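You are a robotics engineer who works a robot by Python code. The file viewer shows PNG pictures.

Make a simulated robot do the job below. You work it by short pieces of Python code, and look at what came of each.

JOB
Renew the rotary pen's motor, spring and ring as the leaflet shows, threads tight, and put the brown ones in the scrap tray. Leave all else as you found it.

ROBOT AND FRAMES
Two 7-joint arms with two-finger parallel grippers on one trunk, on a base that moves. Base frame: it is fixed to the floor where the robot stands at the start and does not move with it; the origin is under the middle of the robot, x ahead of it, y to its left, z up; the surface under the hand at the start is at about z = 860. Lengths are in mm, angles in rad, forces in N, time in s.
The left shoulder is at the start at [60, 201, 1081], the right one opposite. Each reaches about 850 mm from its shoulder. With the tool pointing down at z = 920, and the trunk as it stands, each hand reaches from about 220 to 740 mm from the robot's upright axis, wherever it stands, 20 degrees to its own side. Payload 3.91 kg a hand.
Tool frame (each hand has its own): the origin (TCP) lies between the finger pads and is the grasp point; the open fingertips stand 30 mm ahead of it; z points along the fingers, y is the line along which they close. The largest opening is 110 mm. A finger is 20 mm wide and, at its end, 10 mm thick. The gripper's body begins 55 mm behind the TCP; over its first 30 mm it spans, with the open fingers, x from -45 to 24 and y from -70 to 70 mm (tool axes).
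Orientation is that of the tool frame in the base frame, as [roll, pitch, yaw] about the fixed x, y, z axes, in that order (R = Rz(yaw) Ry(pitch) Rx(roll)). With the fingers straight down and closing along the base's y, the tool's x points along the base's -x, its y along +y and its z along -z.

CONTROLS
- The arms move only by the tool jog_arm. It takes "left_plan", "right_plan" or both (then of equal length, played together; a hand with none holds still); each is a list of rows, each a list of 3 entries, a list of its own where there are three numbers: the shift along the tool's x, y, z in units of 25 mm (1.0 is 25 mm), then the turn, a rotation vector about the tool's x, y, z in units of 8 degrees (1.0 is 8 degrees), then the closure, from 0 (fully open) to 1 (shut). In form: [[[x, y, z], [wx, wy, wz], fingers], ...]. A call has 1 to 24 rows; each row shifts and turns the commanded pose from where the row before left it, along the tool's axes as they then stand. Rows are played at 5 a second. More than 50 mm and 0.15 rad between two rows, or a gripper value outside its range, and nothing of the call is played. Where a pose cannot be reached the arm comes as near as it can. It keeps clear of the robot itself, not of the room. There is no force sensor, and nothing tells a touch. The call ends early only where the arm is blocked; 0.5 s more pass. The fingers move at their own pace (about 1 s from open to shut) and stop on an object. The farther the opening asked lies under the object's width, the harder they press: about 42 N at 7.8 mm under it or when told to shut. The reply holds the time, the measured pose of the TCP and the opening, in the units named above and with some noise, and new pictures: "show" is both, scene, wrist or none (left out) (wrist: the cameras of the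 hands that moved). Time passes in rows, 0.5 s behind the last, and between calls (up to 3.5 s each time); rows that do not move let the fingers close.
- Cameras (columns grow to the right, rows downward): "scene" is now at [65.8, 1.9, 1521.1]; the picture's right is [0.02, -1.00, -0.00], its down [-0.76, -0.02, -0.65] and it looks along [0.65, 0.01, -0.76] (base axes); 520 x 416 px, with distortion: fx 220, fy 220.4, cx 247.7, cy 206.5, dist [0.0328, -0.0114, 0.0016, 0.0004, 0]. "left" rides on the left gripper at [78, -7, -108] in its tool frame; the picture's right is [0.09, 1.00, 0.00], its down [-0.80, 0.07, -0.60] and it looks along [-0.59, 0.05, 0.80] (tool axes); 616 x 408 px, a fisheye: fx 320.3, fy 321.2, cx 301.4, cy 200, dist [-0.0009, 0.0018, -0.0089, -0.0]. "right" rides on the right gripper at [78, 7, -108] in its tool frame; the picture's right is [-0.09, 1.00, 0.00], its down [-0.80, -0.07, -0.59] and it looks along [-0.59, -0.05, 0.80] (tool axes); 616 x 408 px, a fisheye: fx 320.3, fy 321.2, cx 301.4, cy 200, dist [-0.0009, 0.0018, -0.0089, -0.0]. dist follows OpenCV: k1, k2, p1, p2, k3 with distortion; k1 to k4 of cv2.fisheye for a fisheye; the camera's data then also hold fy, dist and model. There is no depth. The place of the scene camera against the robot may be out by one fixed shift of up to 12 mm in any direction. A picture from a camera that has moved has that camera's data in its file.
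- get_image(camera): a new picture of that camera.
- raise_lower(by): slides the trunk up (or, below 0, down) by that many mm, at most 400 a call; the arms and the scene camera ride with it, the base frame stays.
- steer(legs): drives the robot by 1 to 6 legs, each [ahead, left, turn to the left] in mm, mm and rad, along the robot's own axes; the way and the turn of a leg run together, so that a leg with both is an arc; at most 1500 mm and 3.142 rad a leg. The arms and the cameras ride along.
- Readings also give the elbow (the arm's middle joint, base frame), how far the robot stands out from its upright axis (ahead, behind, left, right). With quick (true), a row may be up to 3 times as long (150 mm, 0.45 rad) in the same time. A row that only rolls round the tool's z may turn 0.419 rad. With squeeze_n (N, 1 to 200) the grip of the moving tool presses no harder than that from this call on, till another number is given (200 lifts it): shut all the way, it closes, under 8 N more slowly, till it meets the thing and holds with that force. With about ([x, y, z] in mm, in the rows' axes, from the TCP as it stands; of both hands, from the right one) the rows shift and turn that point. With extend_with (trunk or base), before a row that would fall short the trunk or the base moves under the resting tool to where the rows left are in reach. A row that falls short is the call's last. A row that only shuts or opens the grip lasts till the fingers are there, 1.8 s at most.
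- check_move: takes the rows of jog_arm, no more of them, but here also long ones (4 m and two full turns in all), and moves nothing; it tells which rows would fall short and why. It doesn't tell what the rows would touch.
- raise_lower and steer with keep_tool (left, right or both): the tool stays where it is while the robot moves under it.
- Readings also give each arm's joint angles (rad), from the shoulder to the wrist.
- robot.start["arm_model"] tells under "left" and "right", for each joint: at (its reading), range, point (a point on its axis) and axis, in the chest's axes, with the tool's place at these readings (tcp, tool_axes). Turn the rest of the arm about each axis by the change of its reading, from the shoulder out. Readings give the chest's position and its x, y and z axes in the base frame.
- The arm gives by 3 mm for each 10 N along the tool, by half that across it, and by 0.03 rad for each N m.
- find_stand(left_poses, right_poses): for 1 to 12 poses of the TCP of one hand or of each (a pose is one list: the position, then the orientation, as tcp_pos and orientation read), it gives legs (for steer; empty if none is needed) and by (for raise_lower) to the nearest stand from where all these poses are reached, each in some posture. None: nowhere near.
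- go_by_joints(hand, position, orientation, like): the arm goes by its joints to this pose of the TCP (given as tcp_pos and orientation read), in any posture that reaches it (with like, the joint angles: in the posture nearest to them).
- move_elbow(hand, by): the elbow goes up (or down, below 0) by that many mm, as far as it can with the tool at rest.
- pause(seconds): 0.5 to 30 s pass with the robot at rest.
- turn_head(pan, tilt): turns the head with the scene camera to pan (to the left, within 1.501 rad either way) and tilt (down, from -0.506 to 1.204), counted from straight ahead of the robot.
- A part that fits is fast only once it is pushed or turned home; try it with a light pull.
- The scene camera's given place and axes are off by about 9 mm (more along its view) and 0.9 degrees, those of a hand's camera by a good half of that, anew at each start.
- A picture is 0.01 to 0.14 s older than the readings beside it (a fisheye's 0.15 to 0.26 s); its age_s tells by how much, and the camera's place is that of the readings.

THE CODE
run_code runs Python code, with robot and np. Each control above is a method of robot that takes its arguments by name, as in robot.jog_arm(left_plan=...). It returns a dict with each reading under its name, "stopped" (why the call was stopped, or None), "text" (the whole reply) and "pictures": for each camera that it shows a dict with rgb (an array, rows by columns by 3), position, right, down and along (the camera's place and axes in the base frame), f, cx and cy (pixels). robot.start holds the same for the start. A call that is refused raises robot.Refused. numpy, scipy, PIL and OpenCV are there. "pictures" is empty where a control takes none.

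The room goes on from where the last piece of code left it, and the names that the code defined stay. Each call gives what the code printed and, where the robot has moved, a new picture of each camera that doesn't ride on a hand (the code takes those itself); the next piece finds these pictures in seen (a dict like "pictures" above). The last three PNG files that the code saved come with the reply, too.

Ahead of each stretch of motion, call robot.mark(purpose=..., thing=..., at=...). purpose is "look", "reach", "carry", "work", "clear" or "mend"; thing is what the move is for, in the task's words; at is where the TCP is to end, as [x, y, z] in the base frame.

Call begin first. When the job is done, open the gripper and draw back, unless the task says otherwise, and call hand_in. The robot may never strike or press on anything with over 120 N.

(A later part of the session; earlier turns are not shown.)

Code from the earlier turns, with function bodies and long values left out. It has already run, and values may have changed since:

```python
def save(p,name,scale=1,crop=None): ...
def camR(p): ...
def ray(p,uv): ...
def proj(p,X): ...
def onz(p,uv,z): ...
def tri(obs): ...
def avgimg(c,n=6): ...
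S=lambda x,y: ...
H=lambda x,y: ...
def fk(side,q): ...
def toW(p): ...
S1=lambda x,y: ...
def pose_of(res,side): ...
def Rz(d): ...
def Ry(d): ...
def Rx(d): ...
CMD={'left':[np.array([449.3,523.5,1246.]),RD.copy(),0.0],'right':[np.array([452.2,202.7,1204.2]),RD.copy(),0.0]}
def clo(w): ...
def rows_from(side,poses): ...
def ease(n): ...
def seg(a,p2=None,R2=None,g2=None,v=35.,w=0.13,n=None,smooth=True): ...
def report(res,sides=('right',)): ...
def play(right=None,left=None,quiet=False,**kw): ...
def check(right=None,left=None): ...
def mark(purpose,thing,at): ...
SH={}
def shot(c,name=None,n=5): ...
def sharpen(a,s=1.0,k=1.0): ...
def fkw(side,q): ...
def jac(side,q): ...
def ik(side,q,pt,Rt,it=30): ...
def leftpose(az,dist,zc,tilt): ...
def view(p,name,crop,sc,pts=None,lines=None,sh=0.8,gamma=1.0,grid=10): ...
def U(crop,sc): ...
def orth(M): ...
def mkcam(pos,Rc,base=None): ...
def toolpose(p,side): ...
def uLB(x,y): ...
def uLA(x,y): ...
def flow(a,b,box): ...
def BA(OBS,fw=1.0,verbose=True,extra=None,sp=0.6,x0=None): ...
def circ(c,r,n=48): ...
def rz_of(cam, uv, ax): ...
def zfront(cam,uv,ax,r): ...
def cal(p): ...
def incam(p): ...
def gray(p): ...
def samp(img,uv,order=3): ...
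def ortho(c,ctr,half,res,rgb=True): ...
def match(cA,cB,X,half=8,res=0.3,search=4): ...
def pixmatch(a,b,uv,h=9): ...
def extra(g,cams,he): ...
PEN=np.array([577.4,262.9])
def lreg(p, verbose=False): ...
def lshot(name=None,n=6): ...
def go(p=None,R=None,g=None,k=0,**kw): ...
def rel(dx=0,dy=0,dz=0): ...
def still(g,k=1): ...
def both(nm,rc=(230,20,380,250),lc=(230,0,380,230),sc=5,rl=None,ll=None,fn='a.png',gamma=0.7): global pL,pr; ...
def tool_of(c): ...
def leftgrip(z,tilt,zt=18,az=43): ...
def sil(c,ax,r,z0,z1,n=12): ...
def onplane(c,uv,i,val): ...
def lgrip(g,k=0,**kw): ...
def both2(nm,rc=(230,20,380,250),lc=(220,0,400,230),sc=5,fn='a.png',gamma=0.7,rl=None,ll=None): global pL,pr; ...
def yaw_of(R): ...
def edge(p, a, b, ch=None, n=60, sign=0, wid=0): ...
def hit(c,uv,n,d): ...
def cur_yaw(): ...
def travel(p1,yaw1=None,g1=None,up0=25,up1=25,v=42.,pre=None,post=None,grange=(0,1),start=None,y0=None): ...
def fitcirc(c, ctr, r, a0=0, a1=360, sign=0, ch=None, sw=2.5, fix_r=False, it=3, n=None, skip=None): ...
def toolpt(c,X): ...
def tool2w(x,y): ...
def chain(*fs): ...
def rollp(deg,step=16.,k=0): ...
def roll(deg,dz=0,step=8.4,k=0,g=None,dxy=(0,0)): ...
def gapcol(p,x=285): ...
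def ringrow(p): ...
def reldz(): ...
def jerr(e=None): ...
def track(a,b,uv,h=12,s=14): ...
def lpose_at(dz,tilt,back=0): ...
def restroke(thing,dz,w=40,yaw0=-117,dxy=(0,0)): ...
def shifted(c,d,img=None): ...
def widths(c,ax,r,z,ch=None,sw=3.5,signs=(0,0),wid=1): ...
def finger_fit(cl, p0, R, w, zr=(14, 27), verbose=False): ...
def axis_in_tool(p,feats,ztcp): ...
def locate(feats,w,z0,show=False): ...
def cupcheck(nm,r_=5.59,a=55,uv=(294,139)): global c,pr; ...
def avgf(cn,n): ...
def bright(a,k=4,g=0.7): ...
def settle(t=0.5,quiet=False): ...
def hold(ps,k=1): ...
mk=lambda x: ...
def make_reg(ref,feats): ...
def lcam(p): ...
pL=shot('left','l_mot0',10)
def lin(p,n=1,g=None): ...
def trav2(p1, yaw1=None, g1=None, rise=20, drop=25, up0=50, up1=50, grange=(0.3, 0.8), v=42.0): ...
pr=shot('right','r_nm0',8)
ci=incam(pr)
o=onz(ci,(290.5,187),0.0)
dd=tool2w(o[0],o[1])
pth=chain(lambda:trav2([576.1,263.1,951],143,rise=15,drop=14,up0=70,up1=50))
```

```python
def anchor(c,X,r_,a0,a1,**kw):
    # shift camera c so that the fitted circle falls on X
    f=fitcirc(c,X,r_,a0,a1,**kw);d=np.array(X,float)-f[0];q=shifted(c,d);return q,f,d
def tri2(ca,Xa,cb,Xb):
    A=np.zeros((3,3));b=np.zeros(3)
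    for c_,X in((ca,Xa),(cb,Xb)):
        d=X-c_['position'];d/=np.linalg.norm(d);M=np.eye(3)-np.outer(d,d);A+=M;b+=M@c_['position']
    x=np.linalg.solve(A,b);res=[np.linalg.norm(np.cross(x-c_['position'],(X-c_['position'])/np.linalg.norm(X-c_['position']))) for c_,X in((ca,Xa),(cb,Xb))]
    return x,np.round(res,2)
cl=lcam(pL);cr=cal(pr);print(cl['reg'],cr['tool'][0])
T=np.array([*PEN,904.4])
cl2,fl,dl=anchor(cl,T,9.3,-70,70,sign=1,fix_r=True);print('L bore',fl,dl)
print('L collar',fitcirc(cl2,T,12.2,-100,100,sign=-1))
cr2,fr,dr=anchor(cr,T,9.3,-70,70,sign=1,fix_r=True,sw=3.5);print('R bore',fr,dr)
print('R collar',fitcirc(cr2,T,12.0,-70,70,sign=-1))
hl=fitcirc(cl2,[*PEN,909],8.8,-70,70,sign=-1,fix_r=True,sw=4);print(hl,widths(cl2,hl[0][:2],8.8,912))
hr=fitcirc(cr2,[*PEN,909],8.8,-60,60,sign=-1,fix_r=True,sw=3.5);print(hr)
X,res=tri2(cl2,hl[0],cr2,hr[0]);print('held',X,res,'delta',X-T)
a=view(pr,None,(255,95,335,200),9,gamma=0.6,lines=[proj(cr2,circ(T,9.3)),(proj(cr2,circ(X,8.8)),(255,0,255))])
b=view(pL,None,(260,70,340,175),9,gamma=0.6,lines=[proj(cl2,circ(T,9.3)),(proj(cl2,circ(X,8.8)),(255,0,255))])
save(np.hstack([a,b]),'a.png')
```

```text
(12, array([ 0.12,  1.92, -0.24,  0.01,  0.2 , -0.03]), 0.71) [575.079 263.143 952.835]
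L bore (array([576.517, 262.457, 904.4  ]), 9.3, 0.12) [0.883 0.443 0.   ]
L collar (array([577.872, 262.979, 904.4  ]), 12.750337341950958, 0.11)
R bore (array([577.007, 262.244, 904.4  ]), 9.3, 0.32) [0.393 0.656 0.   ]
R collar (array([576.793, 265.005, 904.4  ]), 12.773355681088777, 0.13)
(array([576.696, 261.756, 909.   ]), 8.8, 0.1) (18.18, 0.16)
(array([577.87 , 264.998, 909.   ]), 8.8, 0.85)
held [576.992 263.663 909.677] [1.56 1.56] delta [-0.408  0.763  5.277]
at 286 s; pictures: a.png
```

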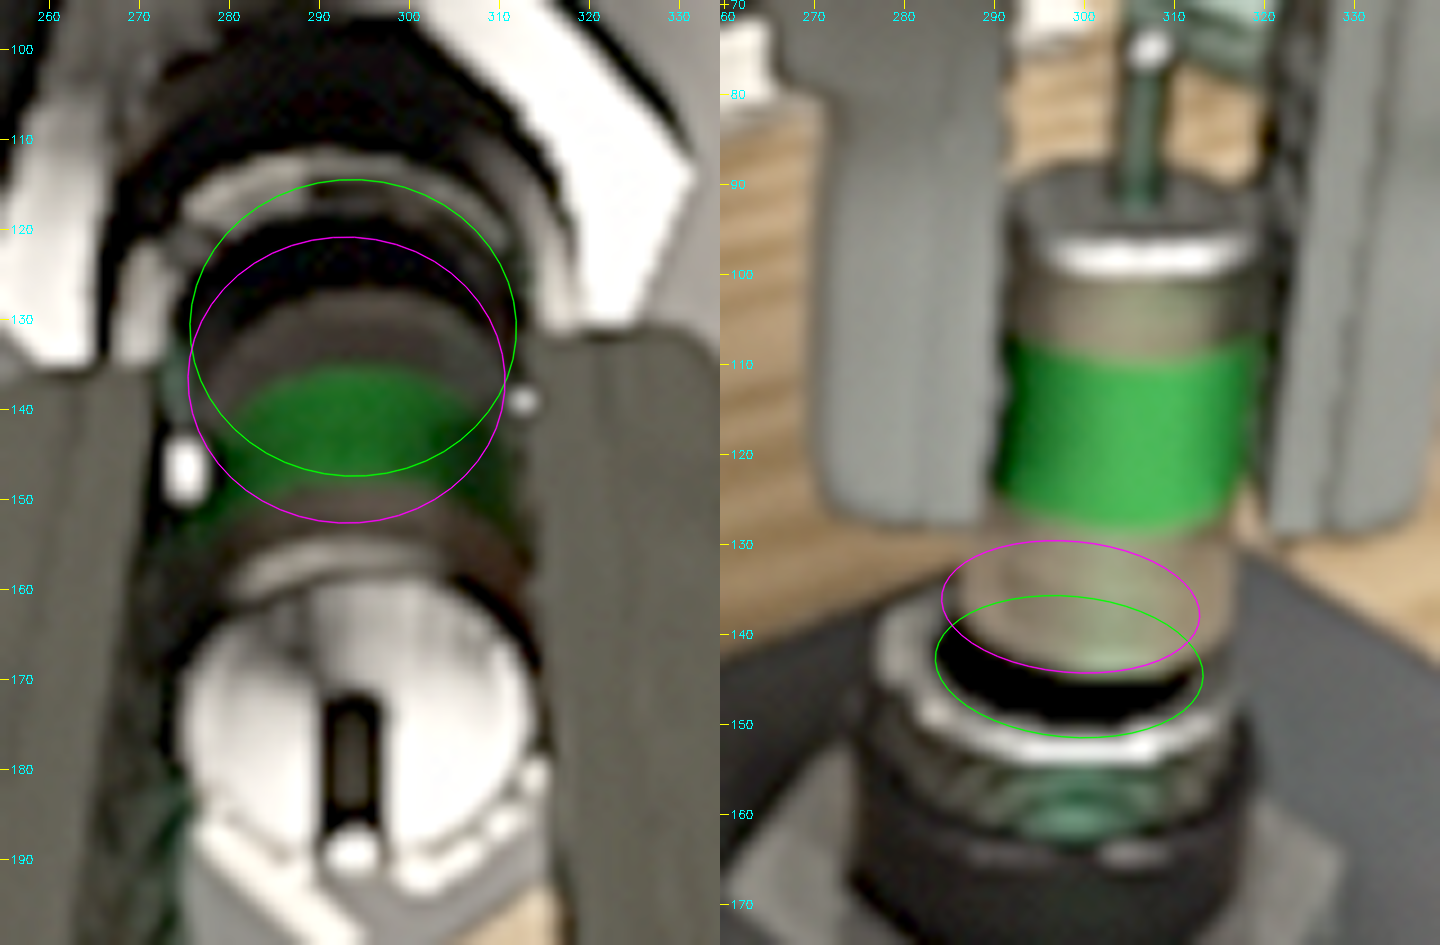

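```python
def front0(c,uv,z,r_):
    # centre of a level circle whose front edge (toward the camera) is at pixel uv
    X=onz(c,uv,z);v=X[:2]-c['position'][:2];return np.r_[X[:2]+r_*v/np.linalg.norm(v),z]
def fitat(c,uv,z,r_,a0,a1,**kw):
    kw.setdefault('fix_r',True);kw.setdefault('sw',2.2)
    return fitcirc(c,front0(c,uv,z,r_),r_,a0,a1,**kw)
def rel2(T,tr,tl,hr,hl,zh,crop_r=(255,95,335,200),crop_l=(260,70,340,175),sc=9,fn='a.png',cl=None,gamma=0.6):
    # T: target circle centre; tr/tl/hr/hl: (uv, r, a0, a1, kw) of the target and the held circle in the right and left picture
    T=np.array(T,float);cr=cal(pr);cl=cl or lcam(pL);cs=[];Xs=[];L=[]
    for c_,t_,h_ in((cr,tr,hr),(cl,tl,hl)):
        f=fitat(c_,t_[0],T[2],*t_[1:4],**t_[4]);c2=shifted(c_,T-f[0])
        g=fitat(c2,h_[0],zh,*h_[1:4],**h_[4]);cs.append(c2);Xs.append(g[0])
        print('shift',(T-f[0]).round(2),'fit',round(f[1],2),f[2],'held',(g[0]-T).round(2),round(g[1],2),g[2])
        L.append([proj(c2,circ(T,f[1])),(proj(c2,circ(g[0],g[1])),(255,0,255))])
    X,res=tri2(cs[0],Xs[0],cs[1],Xs[1]);print('held - target',(X-T).round(2),'res',res)
    a=view(pr,None,crop_r,sc,gamma=gamma,lines=L[0]);b=view(pL,None,crop_l,sc,gamma=gamma,lines=L[1])
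    h=max(a.shape[0],b.shape[0]);pad=lambda z:np.vstack([z,np.zeros((h-z.shape[0],z.shape[1],3),np.uint8)])
    save(np.hstack([pad(a),pad(b)]),fn);return X-T
D=rel2([*PEN,904.4],((291.5,111.3),12.3,-85,85,dict(sign=-1,skip=[(-60,-45),(45,60)])),((298.5,154.3),12.3,-60,60,dict(sign=-1)),((294,126.5),8.8,-50,50,dict(sign=-1)),((302,145),8.8,-60,60,dict(sign=-1)),909.5)
```

```text
shift [ 0.52 -1.15  0.  ] fit 12.3 0.09 held [-3.37  0.3   5.1 ] 8.8 0.13
shift [0.91 0.06 0.  ] fit 12.3 0.16 held [-1.22 -0.97  5.1 ] 8.8 0.09
held - target [-2.76  0.14  6.21] res [0.3 0.3]
at 286 s; pictures: a.png
```

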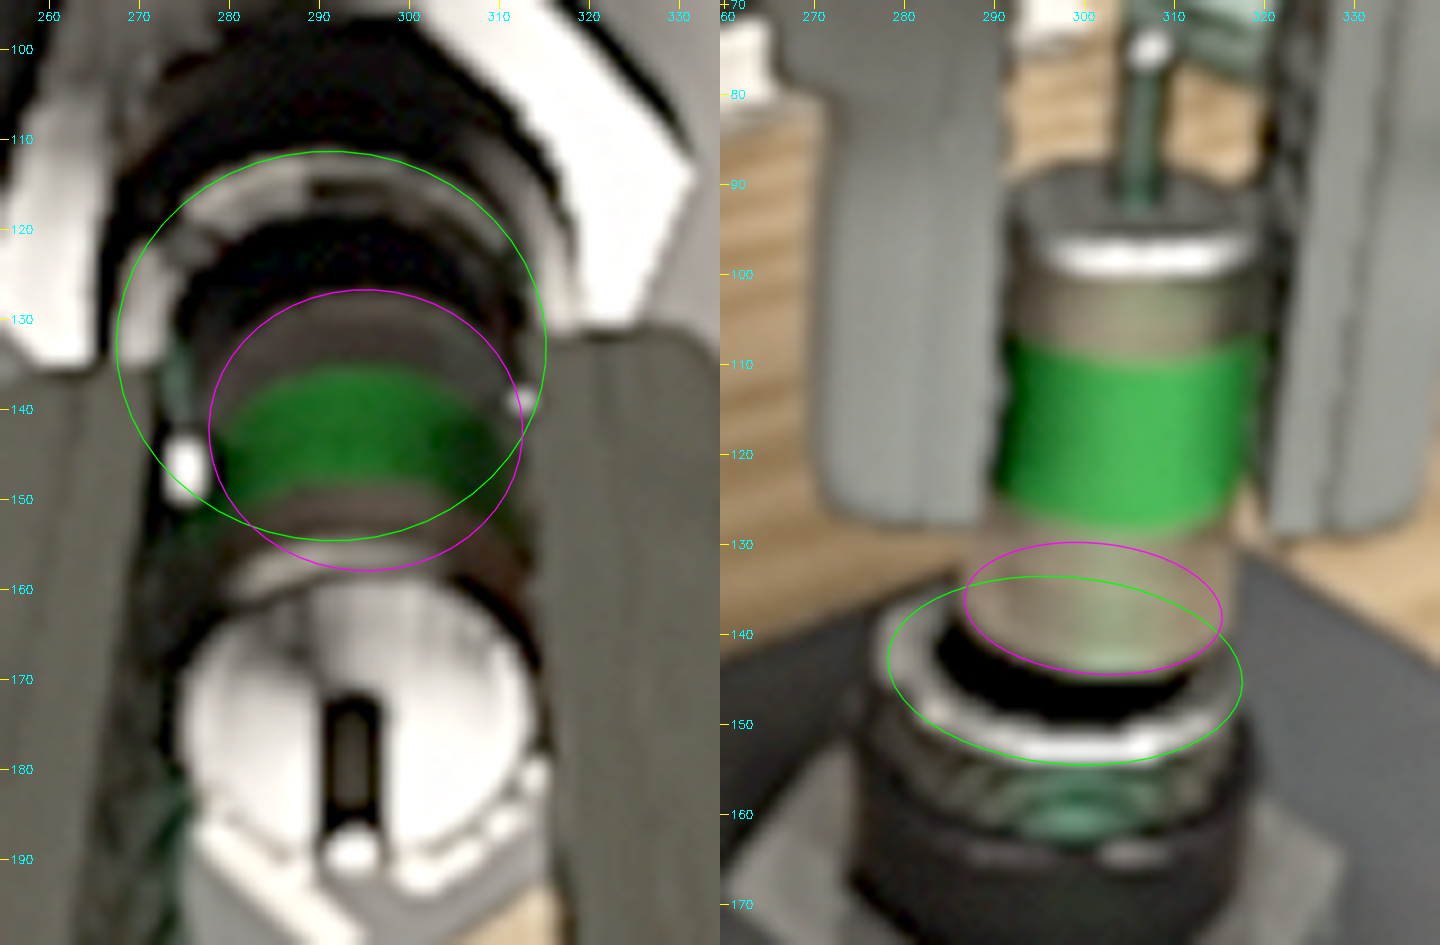

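```python
keep=(pr,pL);pr,pL=SH['r_mot5'],SH['l_mot5']
rel2([*PEN,904.4],((293.5,104),12.3,-85,85,dict(sign=-1)),((298.5,154.3),12.3,-60,60,dict(sign=-1)),((294,126),8.8,-50,50,dict(sign=1)),((303,117.3),8.8,-60,60,dict(sign=1)),927)
pr,pL=keep
```

```text
shift [ 0.57 -1.31  0.  ] fit 12.3 0.2 held [-0.  -0.7 22.6] 8.8 0.12
shift [0.94 0.12 0.  ] fit 12.3 0.11 held [-0.48 -0.05 22.6 ] 8.8 0.14
held - target [-0.06 -0.54 22.29] res [0.07 0.07]
at 286 s; pictures: a.png
```

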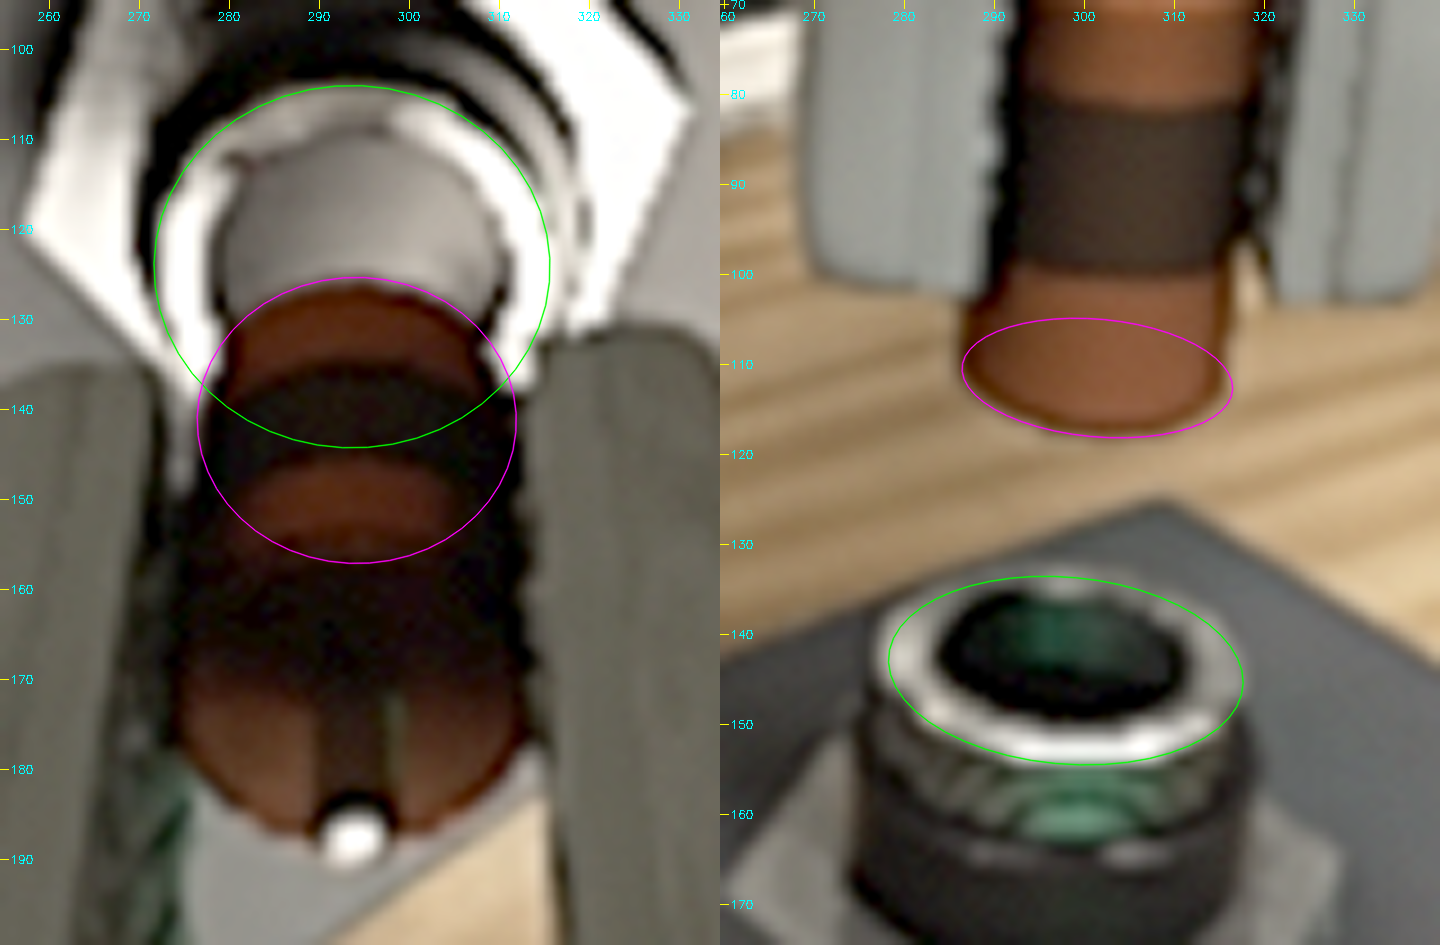

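```python
mark('carry','green motor',[578.6,263,938.5])
go(rel(2.5,-0.1,-3.8),n=2)
settle()
both2('nm2',rc=(240,70,350,210),lc=(245,55,355,195),sc=7,fn='b.png')
D=rel2([*PEN,904.4],((293.5,117),12.3,-85,85,dict(sign=-1,sw=3.5,skip=[(-60,-45),(45,60)])),((298.5,154.3),12.3,-60,60,dict(sign=-1)),((294,126.5),8.8,-50,50,dict(sign=-1)),((300,149),8.8,-60,60,dict(sign=-1)),906.8)
```

```text
right t 286.9 cmd [578.6 263.  947.2] err [-1.8  0.4 -0.1] rot [-0.    -0.001  0.003] w 16.5 q [0.346, 1.152, 1.112, 1.414, -1.278, 1.503, -1.574] chz 1081.6
right t 287.4 cmd [578.6 263.  947.2] err [-1.8  0.5  0. ] rot [-0.    -0.001  0.003] w 16.5 q [0.346, 1.152, 1.112, 1.414, -1.278, 1.503, -1.573] chz 1081.6
shift [ 0.8  -1.21  0.  ] fit 12.3 0.19 held [-0.56 -0.45  2.4 ] 8.8 0.09
shift [1.03 0.03 0.  ] fit 12.3 0.15 held [-0.71  0.2   2.4 ] 8.8 0.07
held - target [-0.53 -0.23  2.14] res [0.18 0.18]
at 287 s; pictures: scene, b.png, a.png
```

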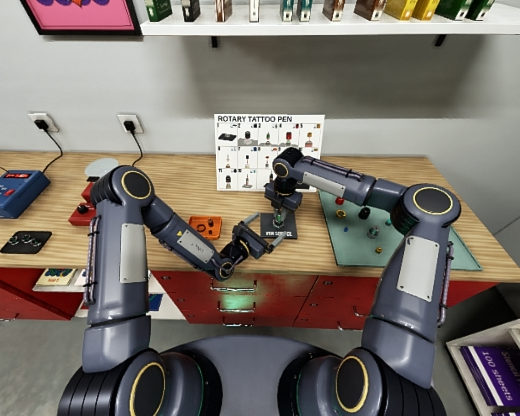

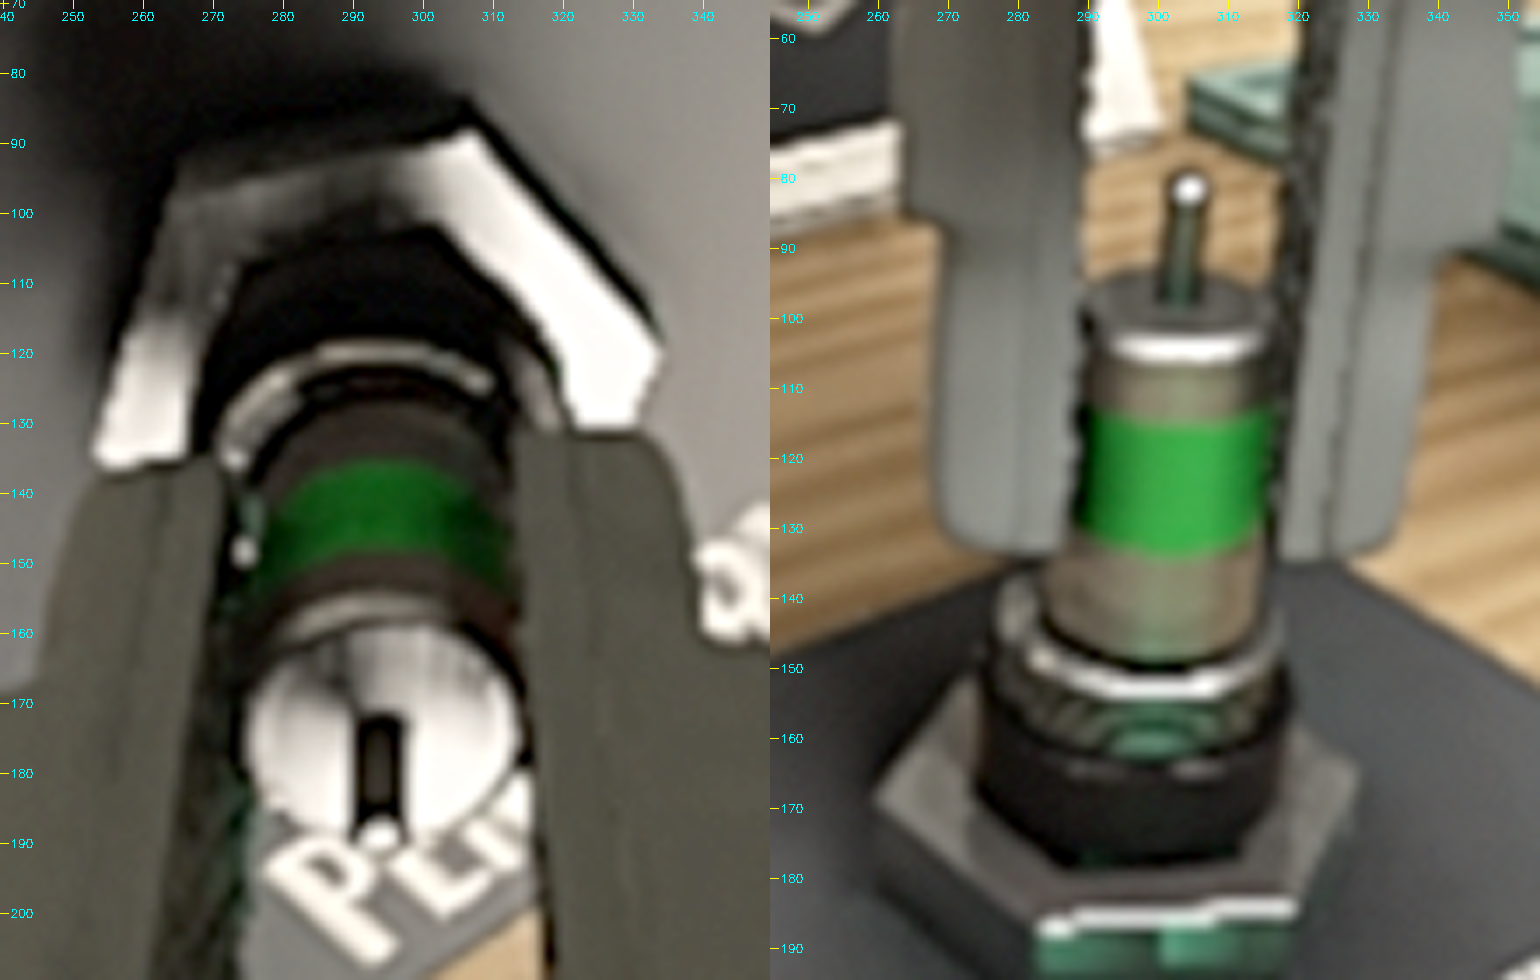

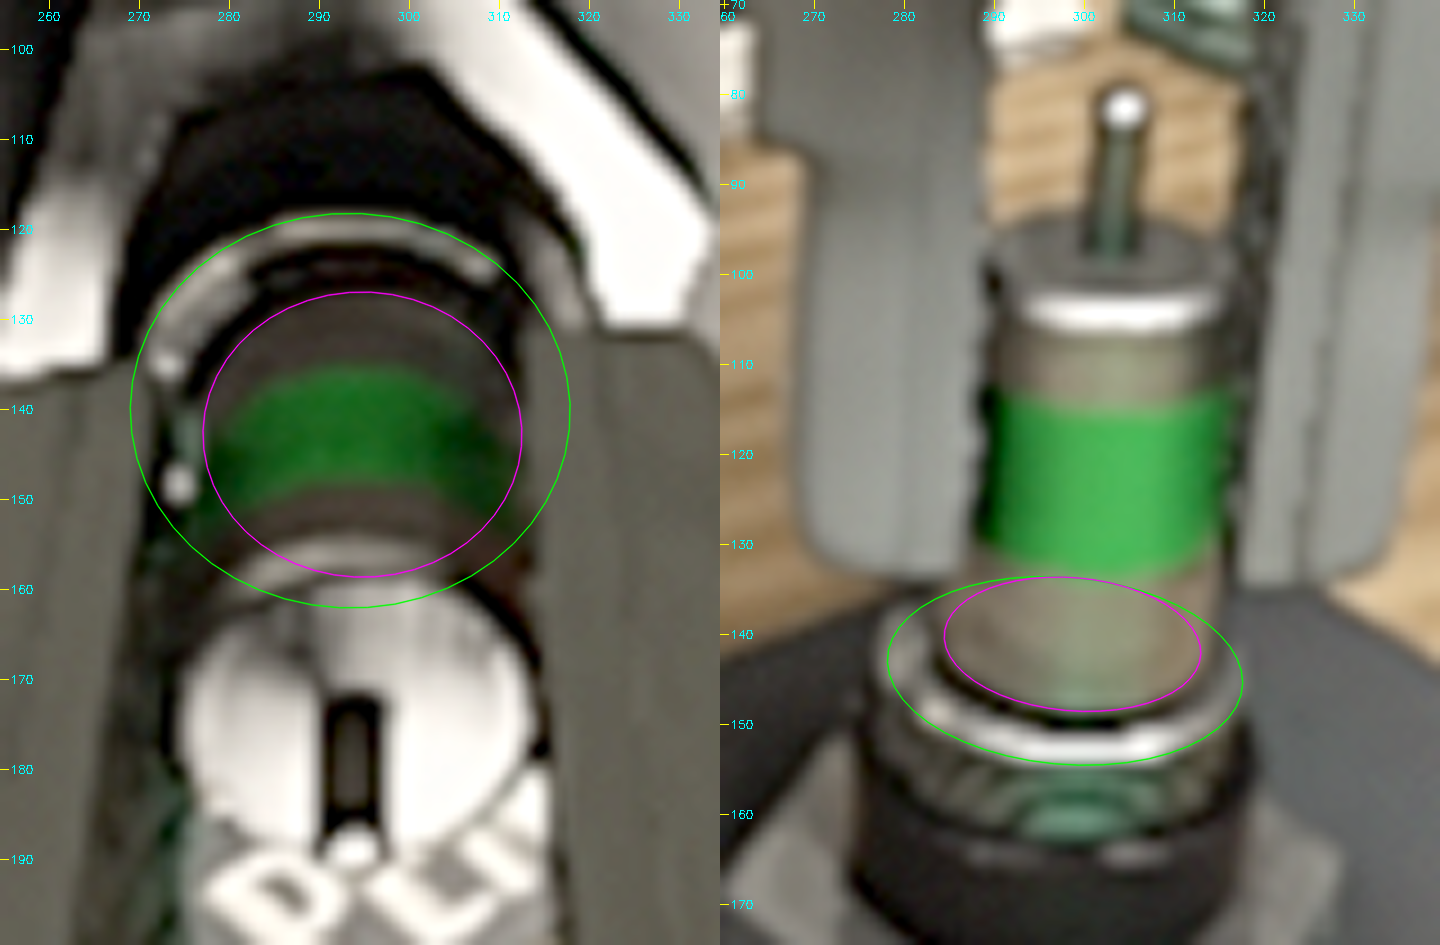

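```python
play(right=chain(lambda:lin(rel(0.4,0.15,-1)),lambda:seg(CMD['right'],rel(0,0,-8.4),n=4)))
settle()
both2('nm3',rc=(240,70,350,210),lc=(245,55,355,195),sc=7,fn='b.png')
cl=lcam(pL)
for nm,a,b,r_ in (('band top',(299,123),(299,130),9),('band bot',(298,140),(298,147),9)):
    e=edge(cl,a,b);print(nm,e,zfront(cl,e,PEN,r_))
```

```text
right t 288.6 cmd [579.  263.2 937.8] err [-1.   0.2  2.5] rot [-0.001 -0.002  0.003] w 16.5 q [0.344, 1.164, 1.1, 1.414, -1.286, 1.487, -1.571] chz 1081.8
right t 289.1 cmd [579.  263.2 937.8] err [-1.   0.2  2.5] rot [-0.001 -0.002  0.003] w 16.5 q [0.344, 1.164, 1.1, 1.412, -1.286, 1.489, -1.571] chz 1081.7
band top [299.    126.287] 920.8892011917779
band bot [298.    143.663] 909.1606976470057
at 289 s; pictures: scene, b.png
```

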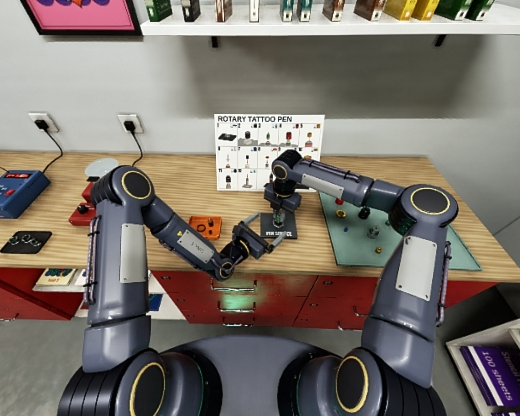

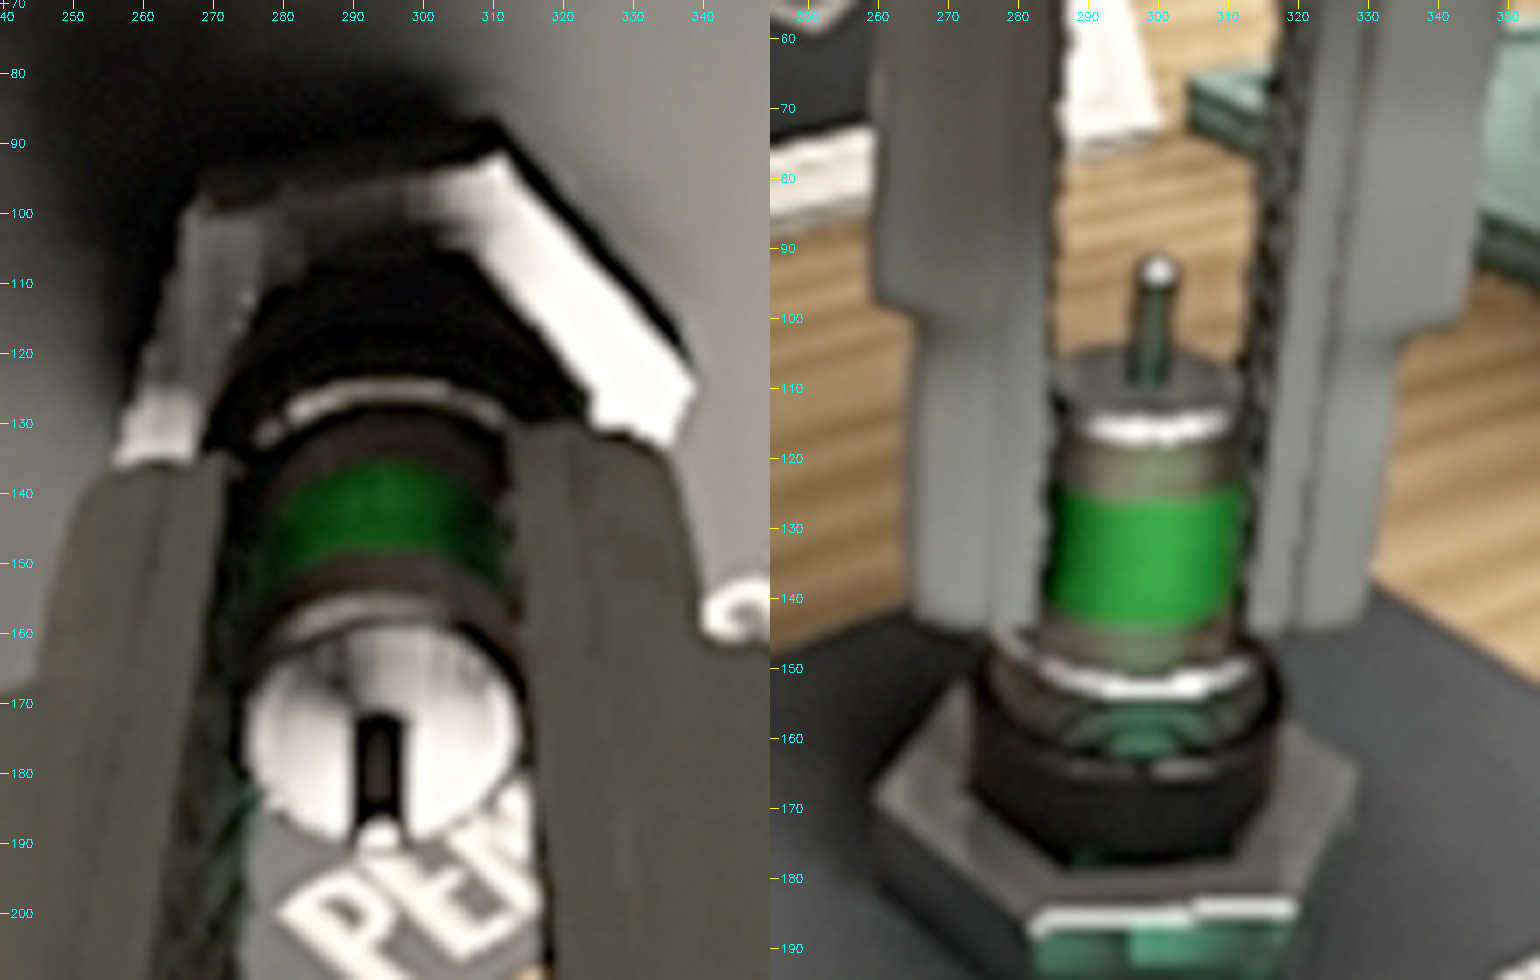

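```python
mark('clear','green motor',rel(dz=34))
play(right=chain(lambda:lin(rel(-0.5,0,1.2),g=clo(22)),lambda:still(clo(32))),quiet=True)
mark('reach','housing',[698.5,11,905])
pth=chain(lambda:trav2([698.5,11,905],143,g1=clo(44),rise=32,drop=36,up0=50,up1=60,grange=(0,0.5)))
print(np.round([q[0] for q in pth],0))
play(right=pth)
settle()
both2('h1',rc=(230,90,360,230),lc=(245,55,355,195),sc=7,fn='a.png')
ci=incam(pr)
def collar(ci,z=0.6,c0=(0,0)): return fitcirc(ci,[*c0,z],12.2,0,350,sign=-1,sw=4)
print(collar(ci),collar(incam(SH['r_hfree'])),collar(incam(SH['r_hput0'])))
```

```text
[[578. 263. 952.]
 [579. 261. 978.]
 [595. 230. 995.]
 [611. 194. 999.]
 [628. 158. 999.]
 [645. 123. 996.]
 [662.  87. 989.]
 [679.  53. 979.]
 [694.  21. 961.]
 [698.  11. 935.]
 [698.  11. 915.]
 [698.  11. 905.]]
right t 292.8 cmd [698.5  11.  905. ] err [-2.9  2.3 -1. ] rot [ 0.    -0.003  0.004] w 43.9 q [0.48, 1.279, 1.058, 0.649, -1.342, 1.539, -2.409] chz 1079.5
right t 293.3 cmd [698.5  11.  905. ] err [-3.   2.4 -0.8] rot [ 0.    -0.003  0.004] w 43.9 q [0.48, 1.279, 1.058, 0.649, -1.342, 1.541, -2.409] chz 1079.5
(array([0.099, 0.649, 0.6  ]), 12.146063839440295, 0.26) (array([-0.853, -0.581,  0.6  ]), 12.430119419934675, 0.4) (array([-0.738, -0.346,  0.6  ]), 12.332359219672554, 0.5)
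at 293 s; pictures: scene, a.png
```

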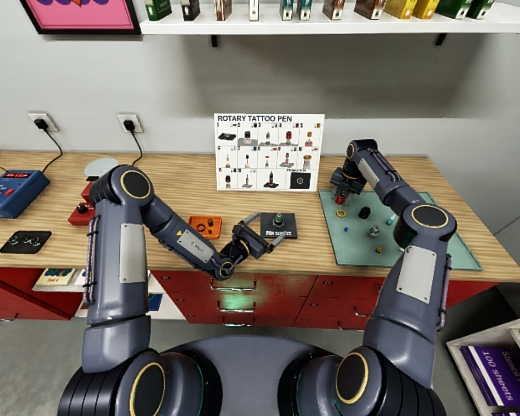

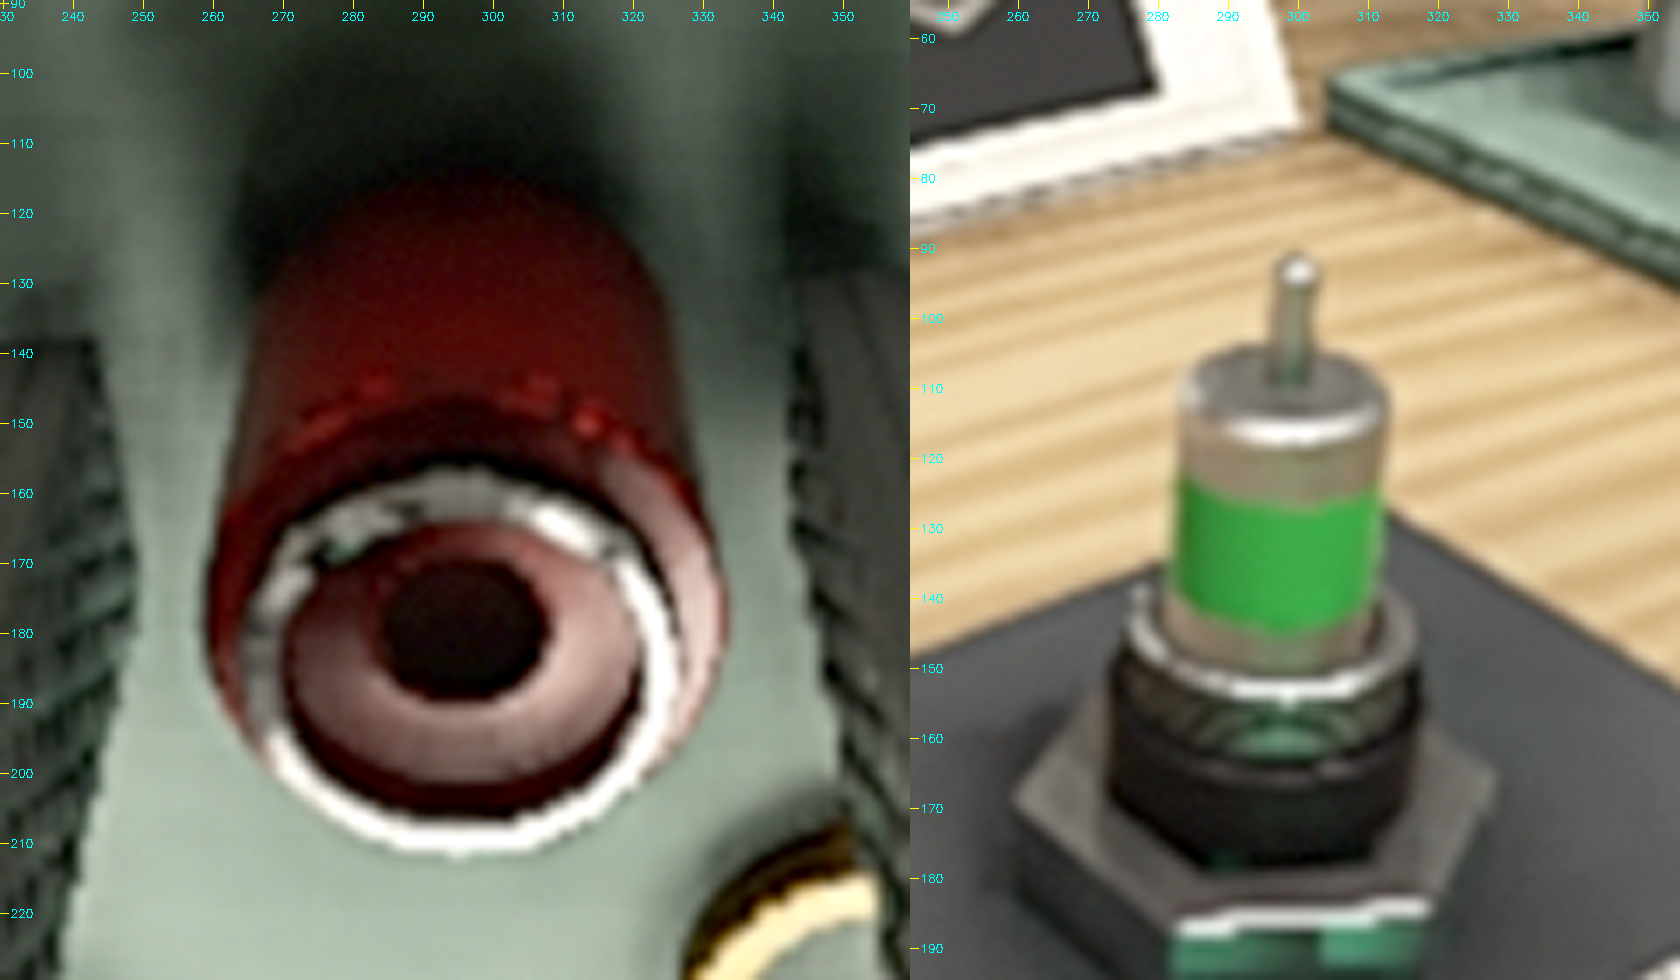

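```python
dd=tool2w(0.2,0.7)
play(right=chain(lambda:seg(CMD['right'],rel(dd[0],dd[1],0.5),None,clo(36),n=1),lambda:still(1.0)),squeeze_n=40)
mark('carry','housing',[578,263.2,969.5])
pth=chain(lambda:trav2([578,263.2,969.5],143,rise=15,drop=18,up0=70,up1=40))
print(np.round([q[0] for q in pth],0))
play(right=pth)
settle()
both2('h2',rc=(240,70,350,220),lc=(245,25,355,175),sc=7,fn='a.png')
```

```text
right t 294.5 cmd [698.2  10.3 905.5] err [-0.2  0.5  0.7] rot [ 0.001 -0.001  0.006] w 29.3 q [0.478, 1.279, 1.058, 0.637, -1.339, 1.545, -2.419] chz 1079.5
[[ 698.   10.  918.]
 [ 695.   17.  940.]
 [ 683.   43.  962.]
 [ 668.   73.  977.]
 [ 653.  105.  987.]
 [ 638.  137.  995.]
 [ 622.  170. 1001.]
 [ 607.  203. 1004.]
 [ 591.  236. 1003.]
 [ 580.  259.  995.]
 [ 578.  263.  979.]
 [ 578.  263.  970.]]
right t 297.3 cmd [578.  263.2 969.5] err [-1.5 -0.3 -0.6] rot [ 0.001 -0.001  0.006] w 29.3 q [0.33, 1.117, 1.129, 1.395, -1.244, 1.538, -1.587] chz 1080.6
right t 297.8 cmd [578.  263.2 969.5] err [-1.4 -0.4 -0.8] rot [ 0.    -0.     0.006] w 29.3 q [0.33, 1.117, 1.129, 1.395, -1.244, 1.538, -1.587] chz 1080.6
at 298 s; pictures: scene, a.png
```

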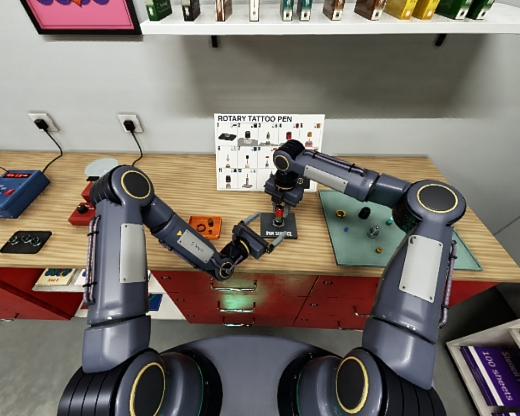

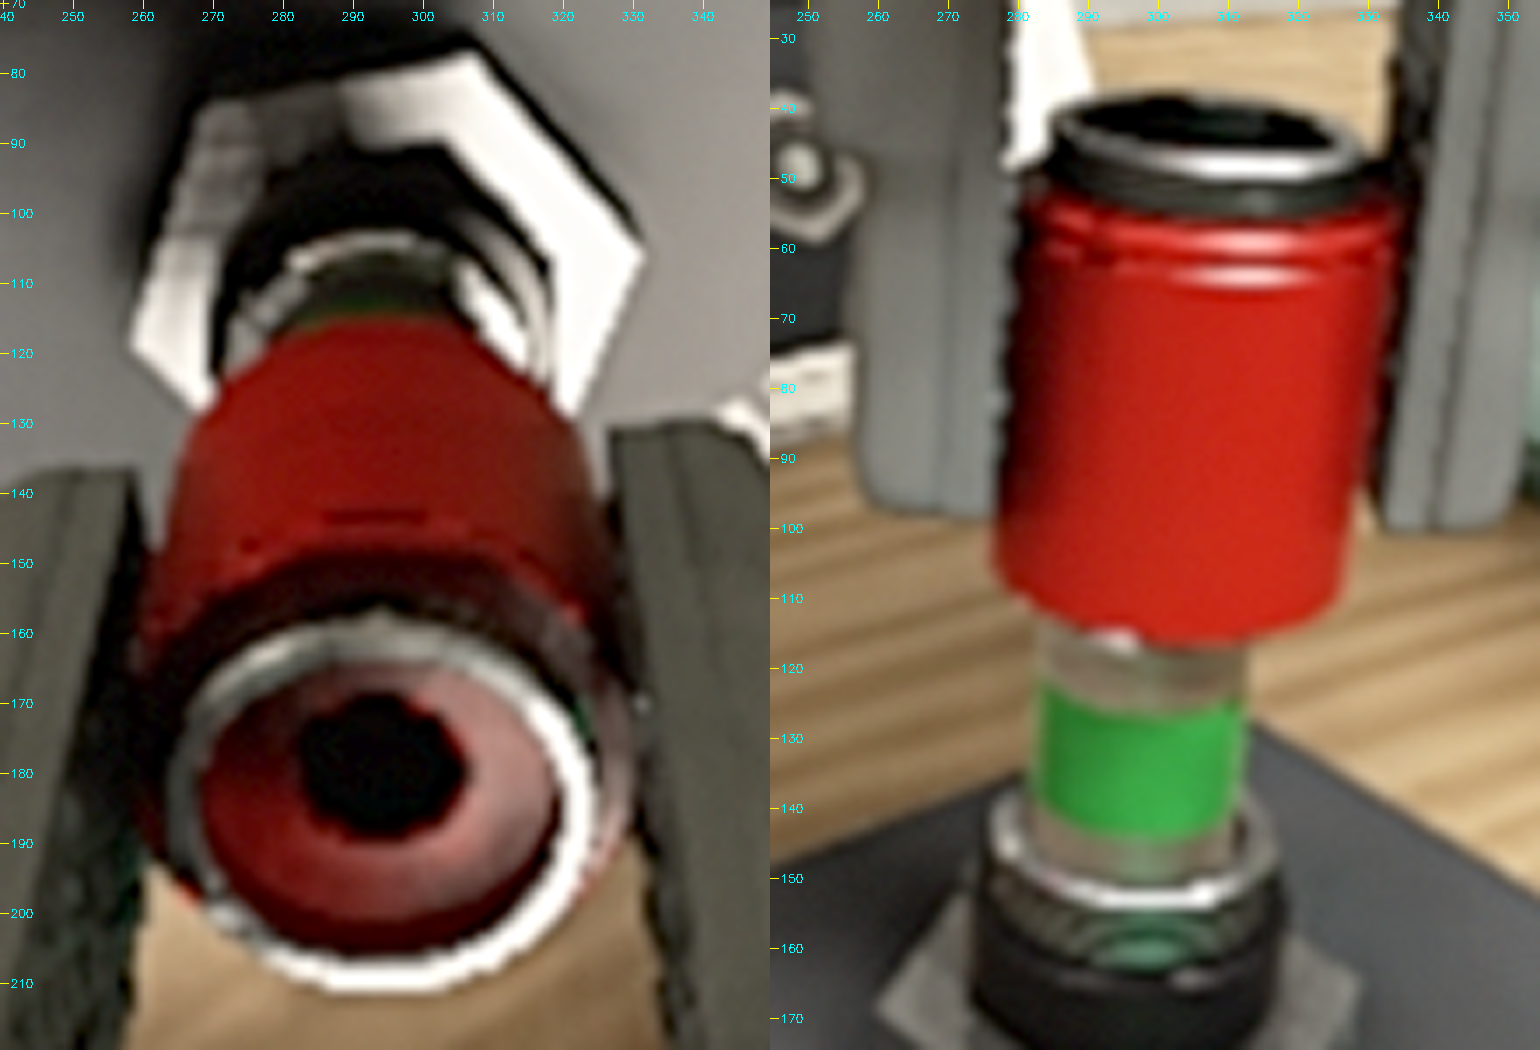

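```python
RED=(1,-1,0)
D=rel2([*PEN,904.4],((294,102.5),12.3,-80,80,dict(sign=-1)),((298.5,154.3),12.3,-60,60,dict(sign=-1)),((294,114.5),14.7,-55,55,dict(sign=-1,ch=RED)),((303,116.7),14.7,-70,70,dict(sign=-1,ch=RED)),930.5,crop_r=(255,75,335,180),crop_l=(260,70,340,175))
print(collar(incam(pr)))
```

```text
shift [ 0.3  -1.37  0.  ] fit 12.3 0.28 held [-0.09 -0.88 26.1 ] 14.7 0.15
shift [ 0.62 -0.49  0.  ] fit 12.3 0.1 held [ 0.45 -1.26 26.1 ] 14.7 0.06
held - target [ 0.03 -0.93 26.34] res [0.05 0.05]
(array([ 0.308, -0.326,  0.6  ]), 12.25848842203124, 0.33)
at 298 s; pictures: a.png
```

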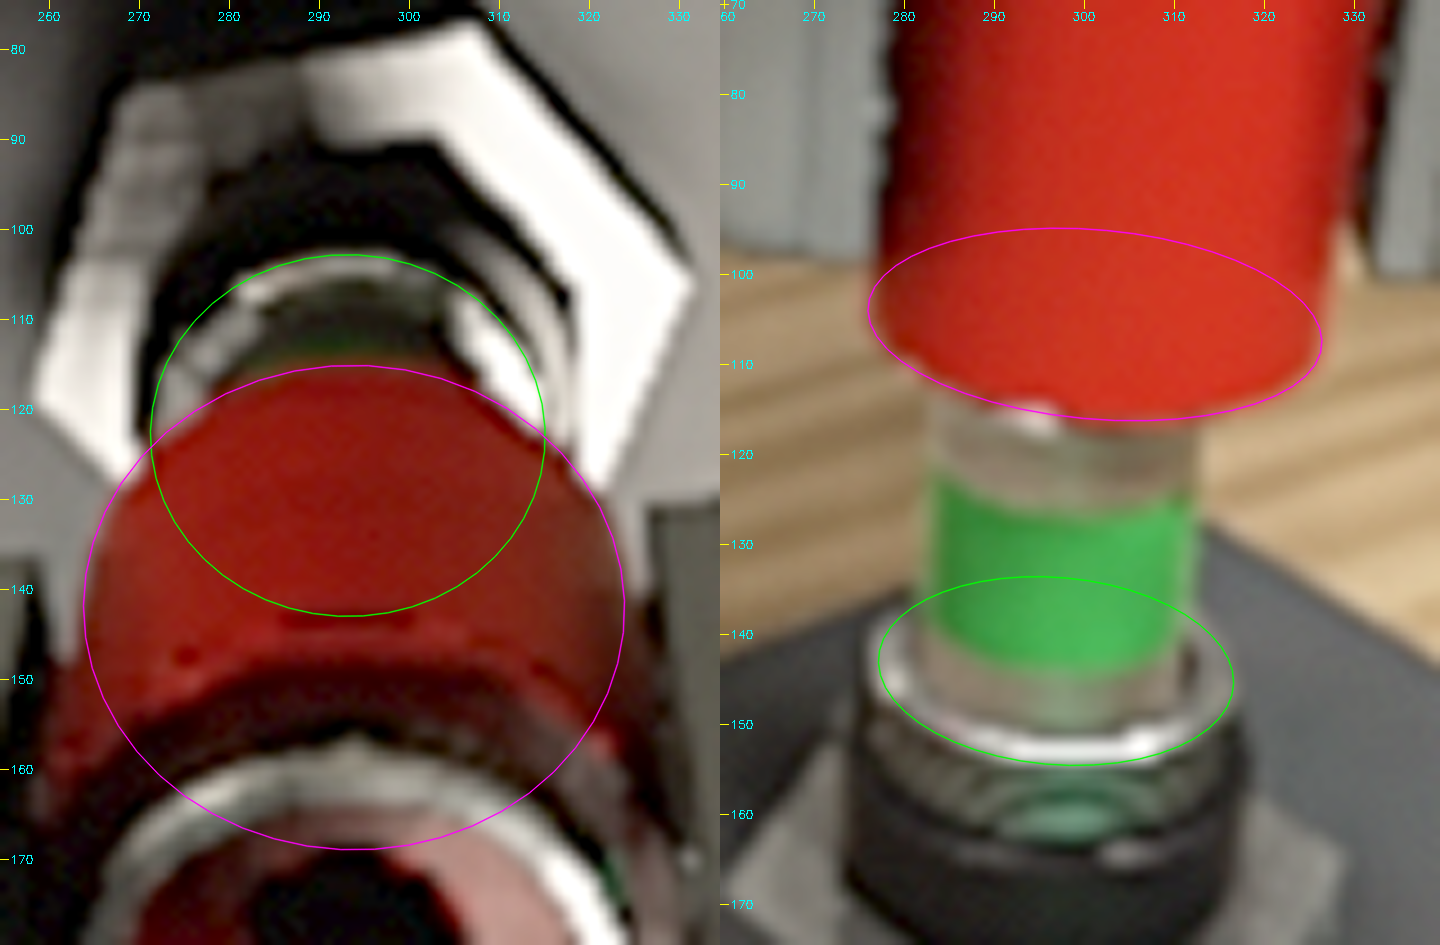

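```python
mark('carry','housing',[578,264,939])
play(right=chain(lambda:lin(rel(0,0.8,-3)),lambda:seg(CMD['right'],rel(0,0,-16),n=5)))
settle()
both2('h3',rc=(240,70,350,220),lc=(245,55,355,205),sc=7,fn='b.png')
D=rel2([*PEN,904.4],((294,113),12.3,-30,30,dict(sign=-1)),((298.5,154.3),12.3,-60,60,dict(sign=-1)),((294,114.5),14.7,-55,55,dict(sign=-1,ch=RED)),((300,145.5),14.7,-70,70,dict(sign=-1,ch=RED,sw=4)),911.5,crop_r=(255,75,335,180),crop_l=(260,70,340,175))
```

```text
right t 299.4 cmd [578.  264.  950.5] err [-1.2  0.4  0.4] rot [ 0.    -0.     0.006] w 29.3 q [0.34, 1.152, 1.119, 1.408, -1.278, 1.513, -1.573] chz 1080.2
right t 299.9 cmd [578.  264.  950.5] err [-1.3  0.5  0.3] rot [ 0.    -0.     0.006] w 29.3 q [0.34, 1.152, 1.119, 1.408, -1.278, 1.513, -1.573] chz 1080.2
shift [ 0.61 -1.85  0.  ] fit 12.3 0.35 held [ 0.18 -0.17  7.1 ] 14.7 0.1
shift [ 0.74 -0.54  0.  ] fit 12.3 0.04 held [-0.44  1.28  7.1 ] 14.7 0.11
held - target [0.16 0.28 6.45] res [0.31 0.31]
at 300 s; pictures: scene, b.png, a.png
```

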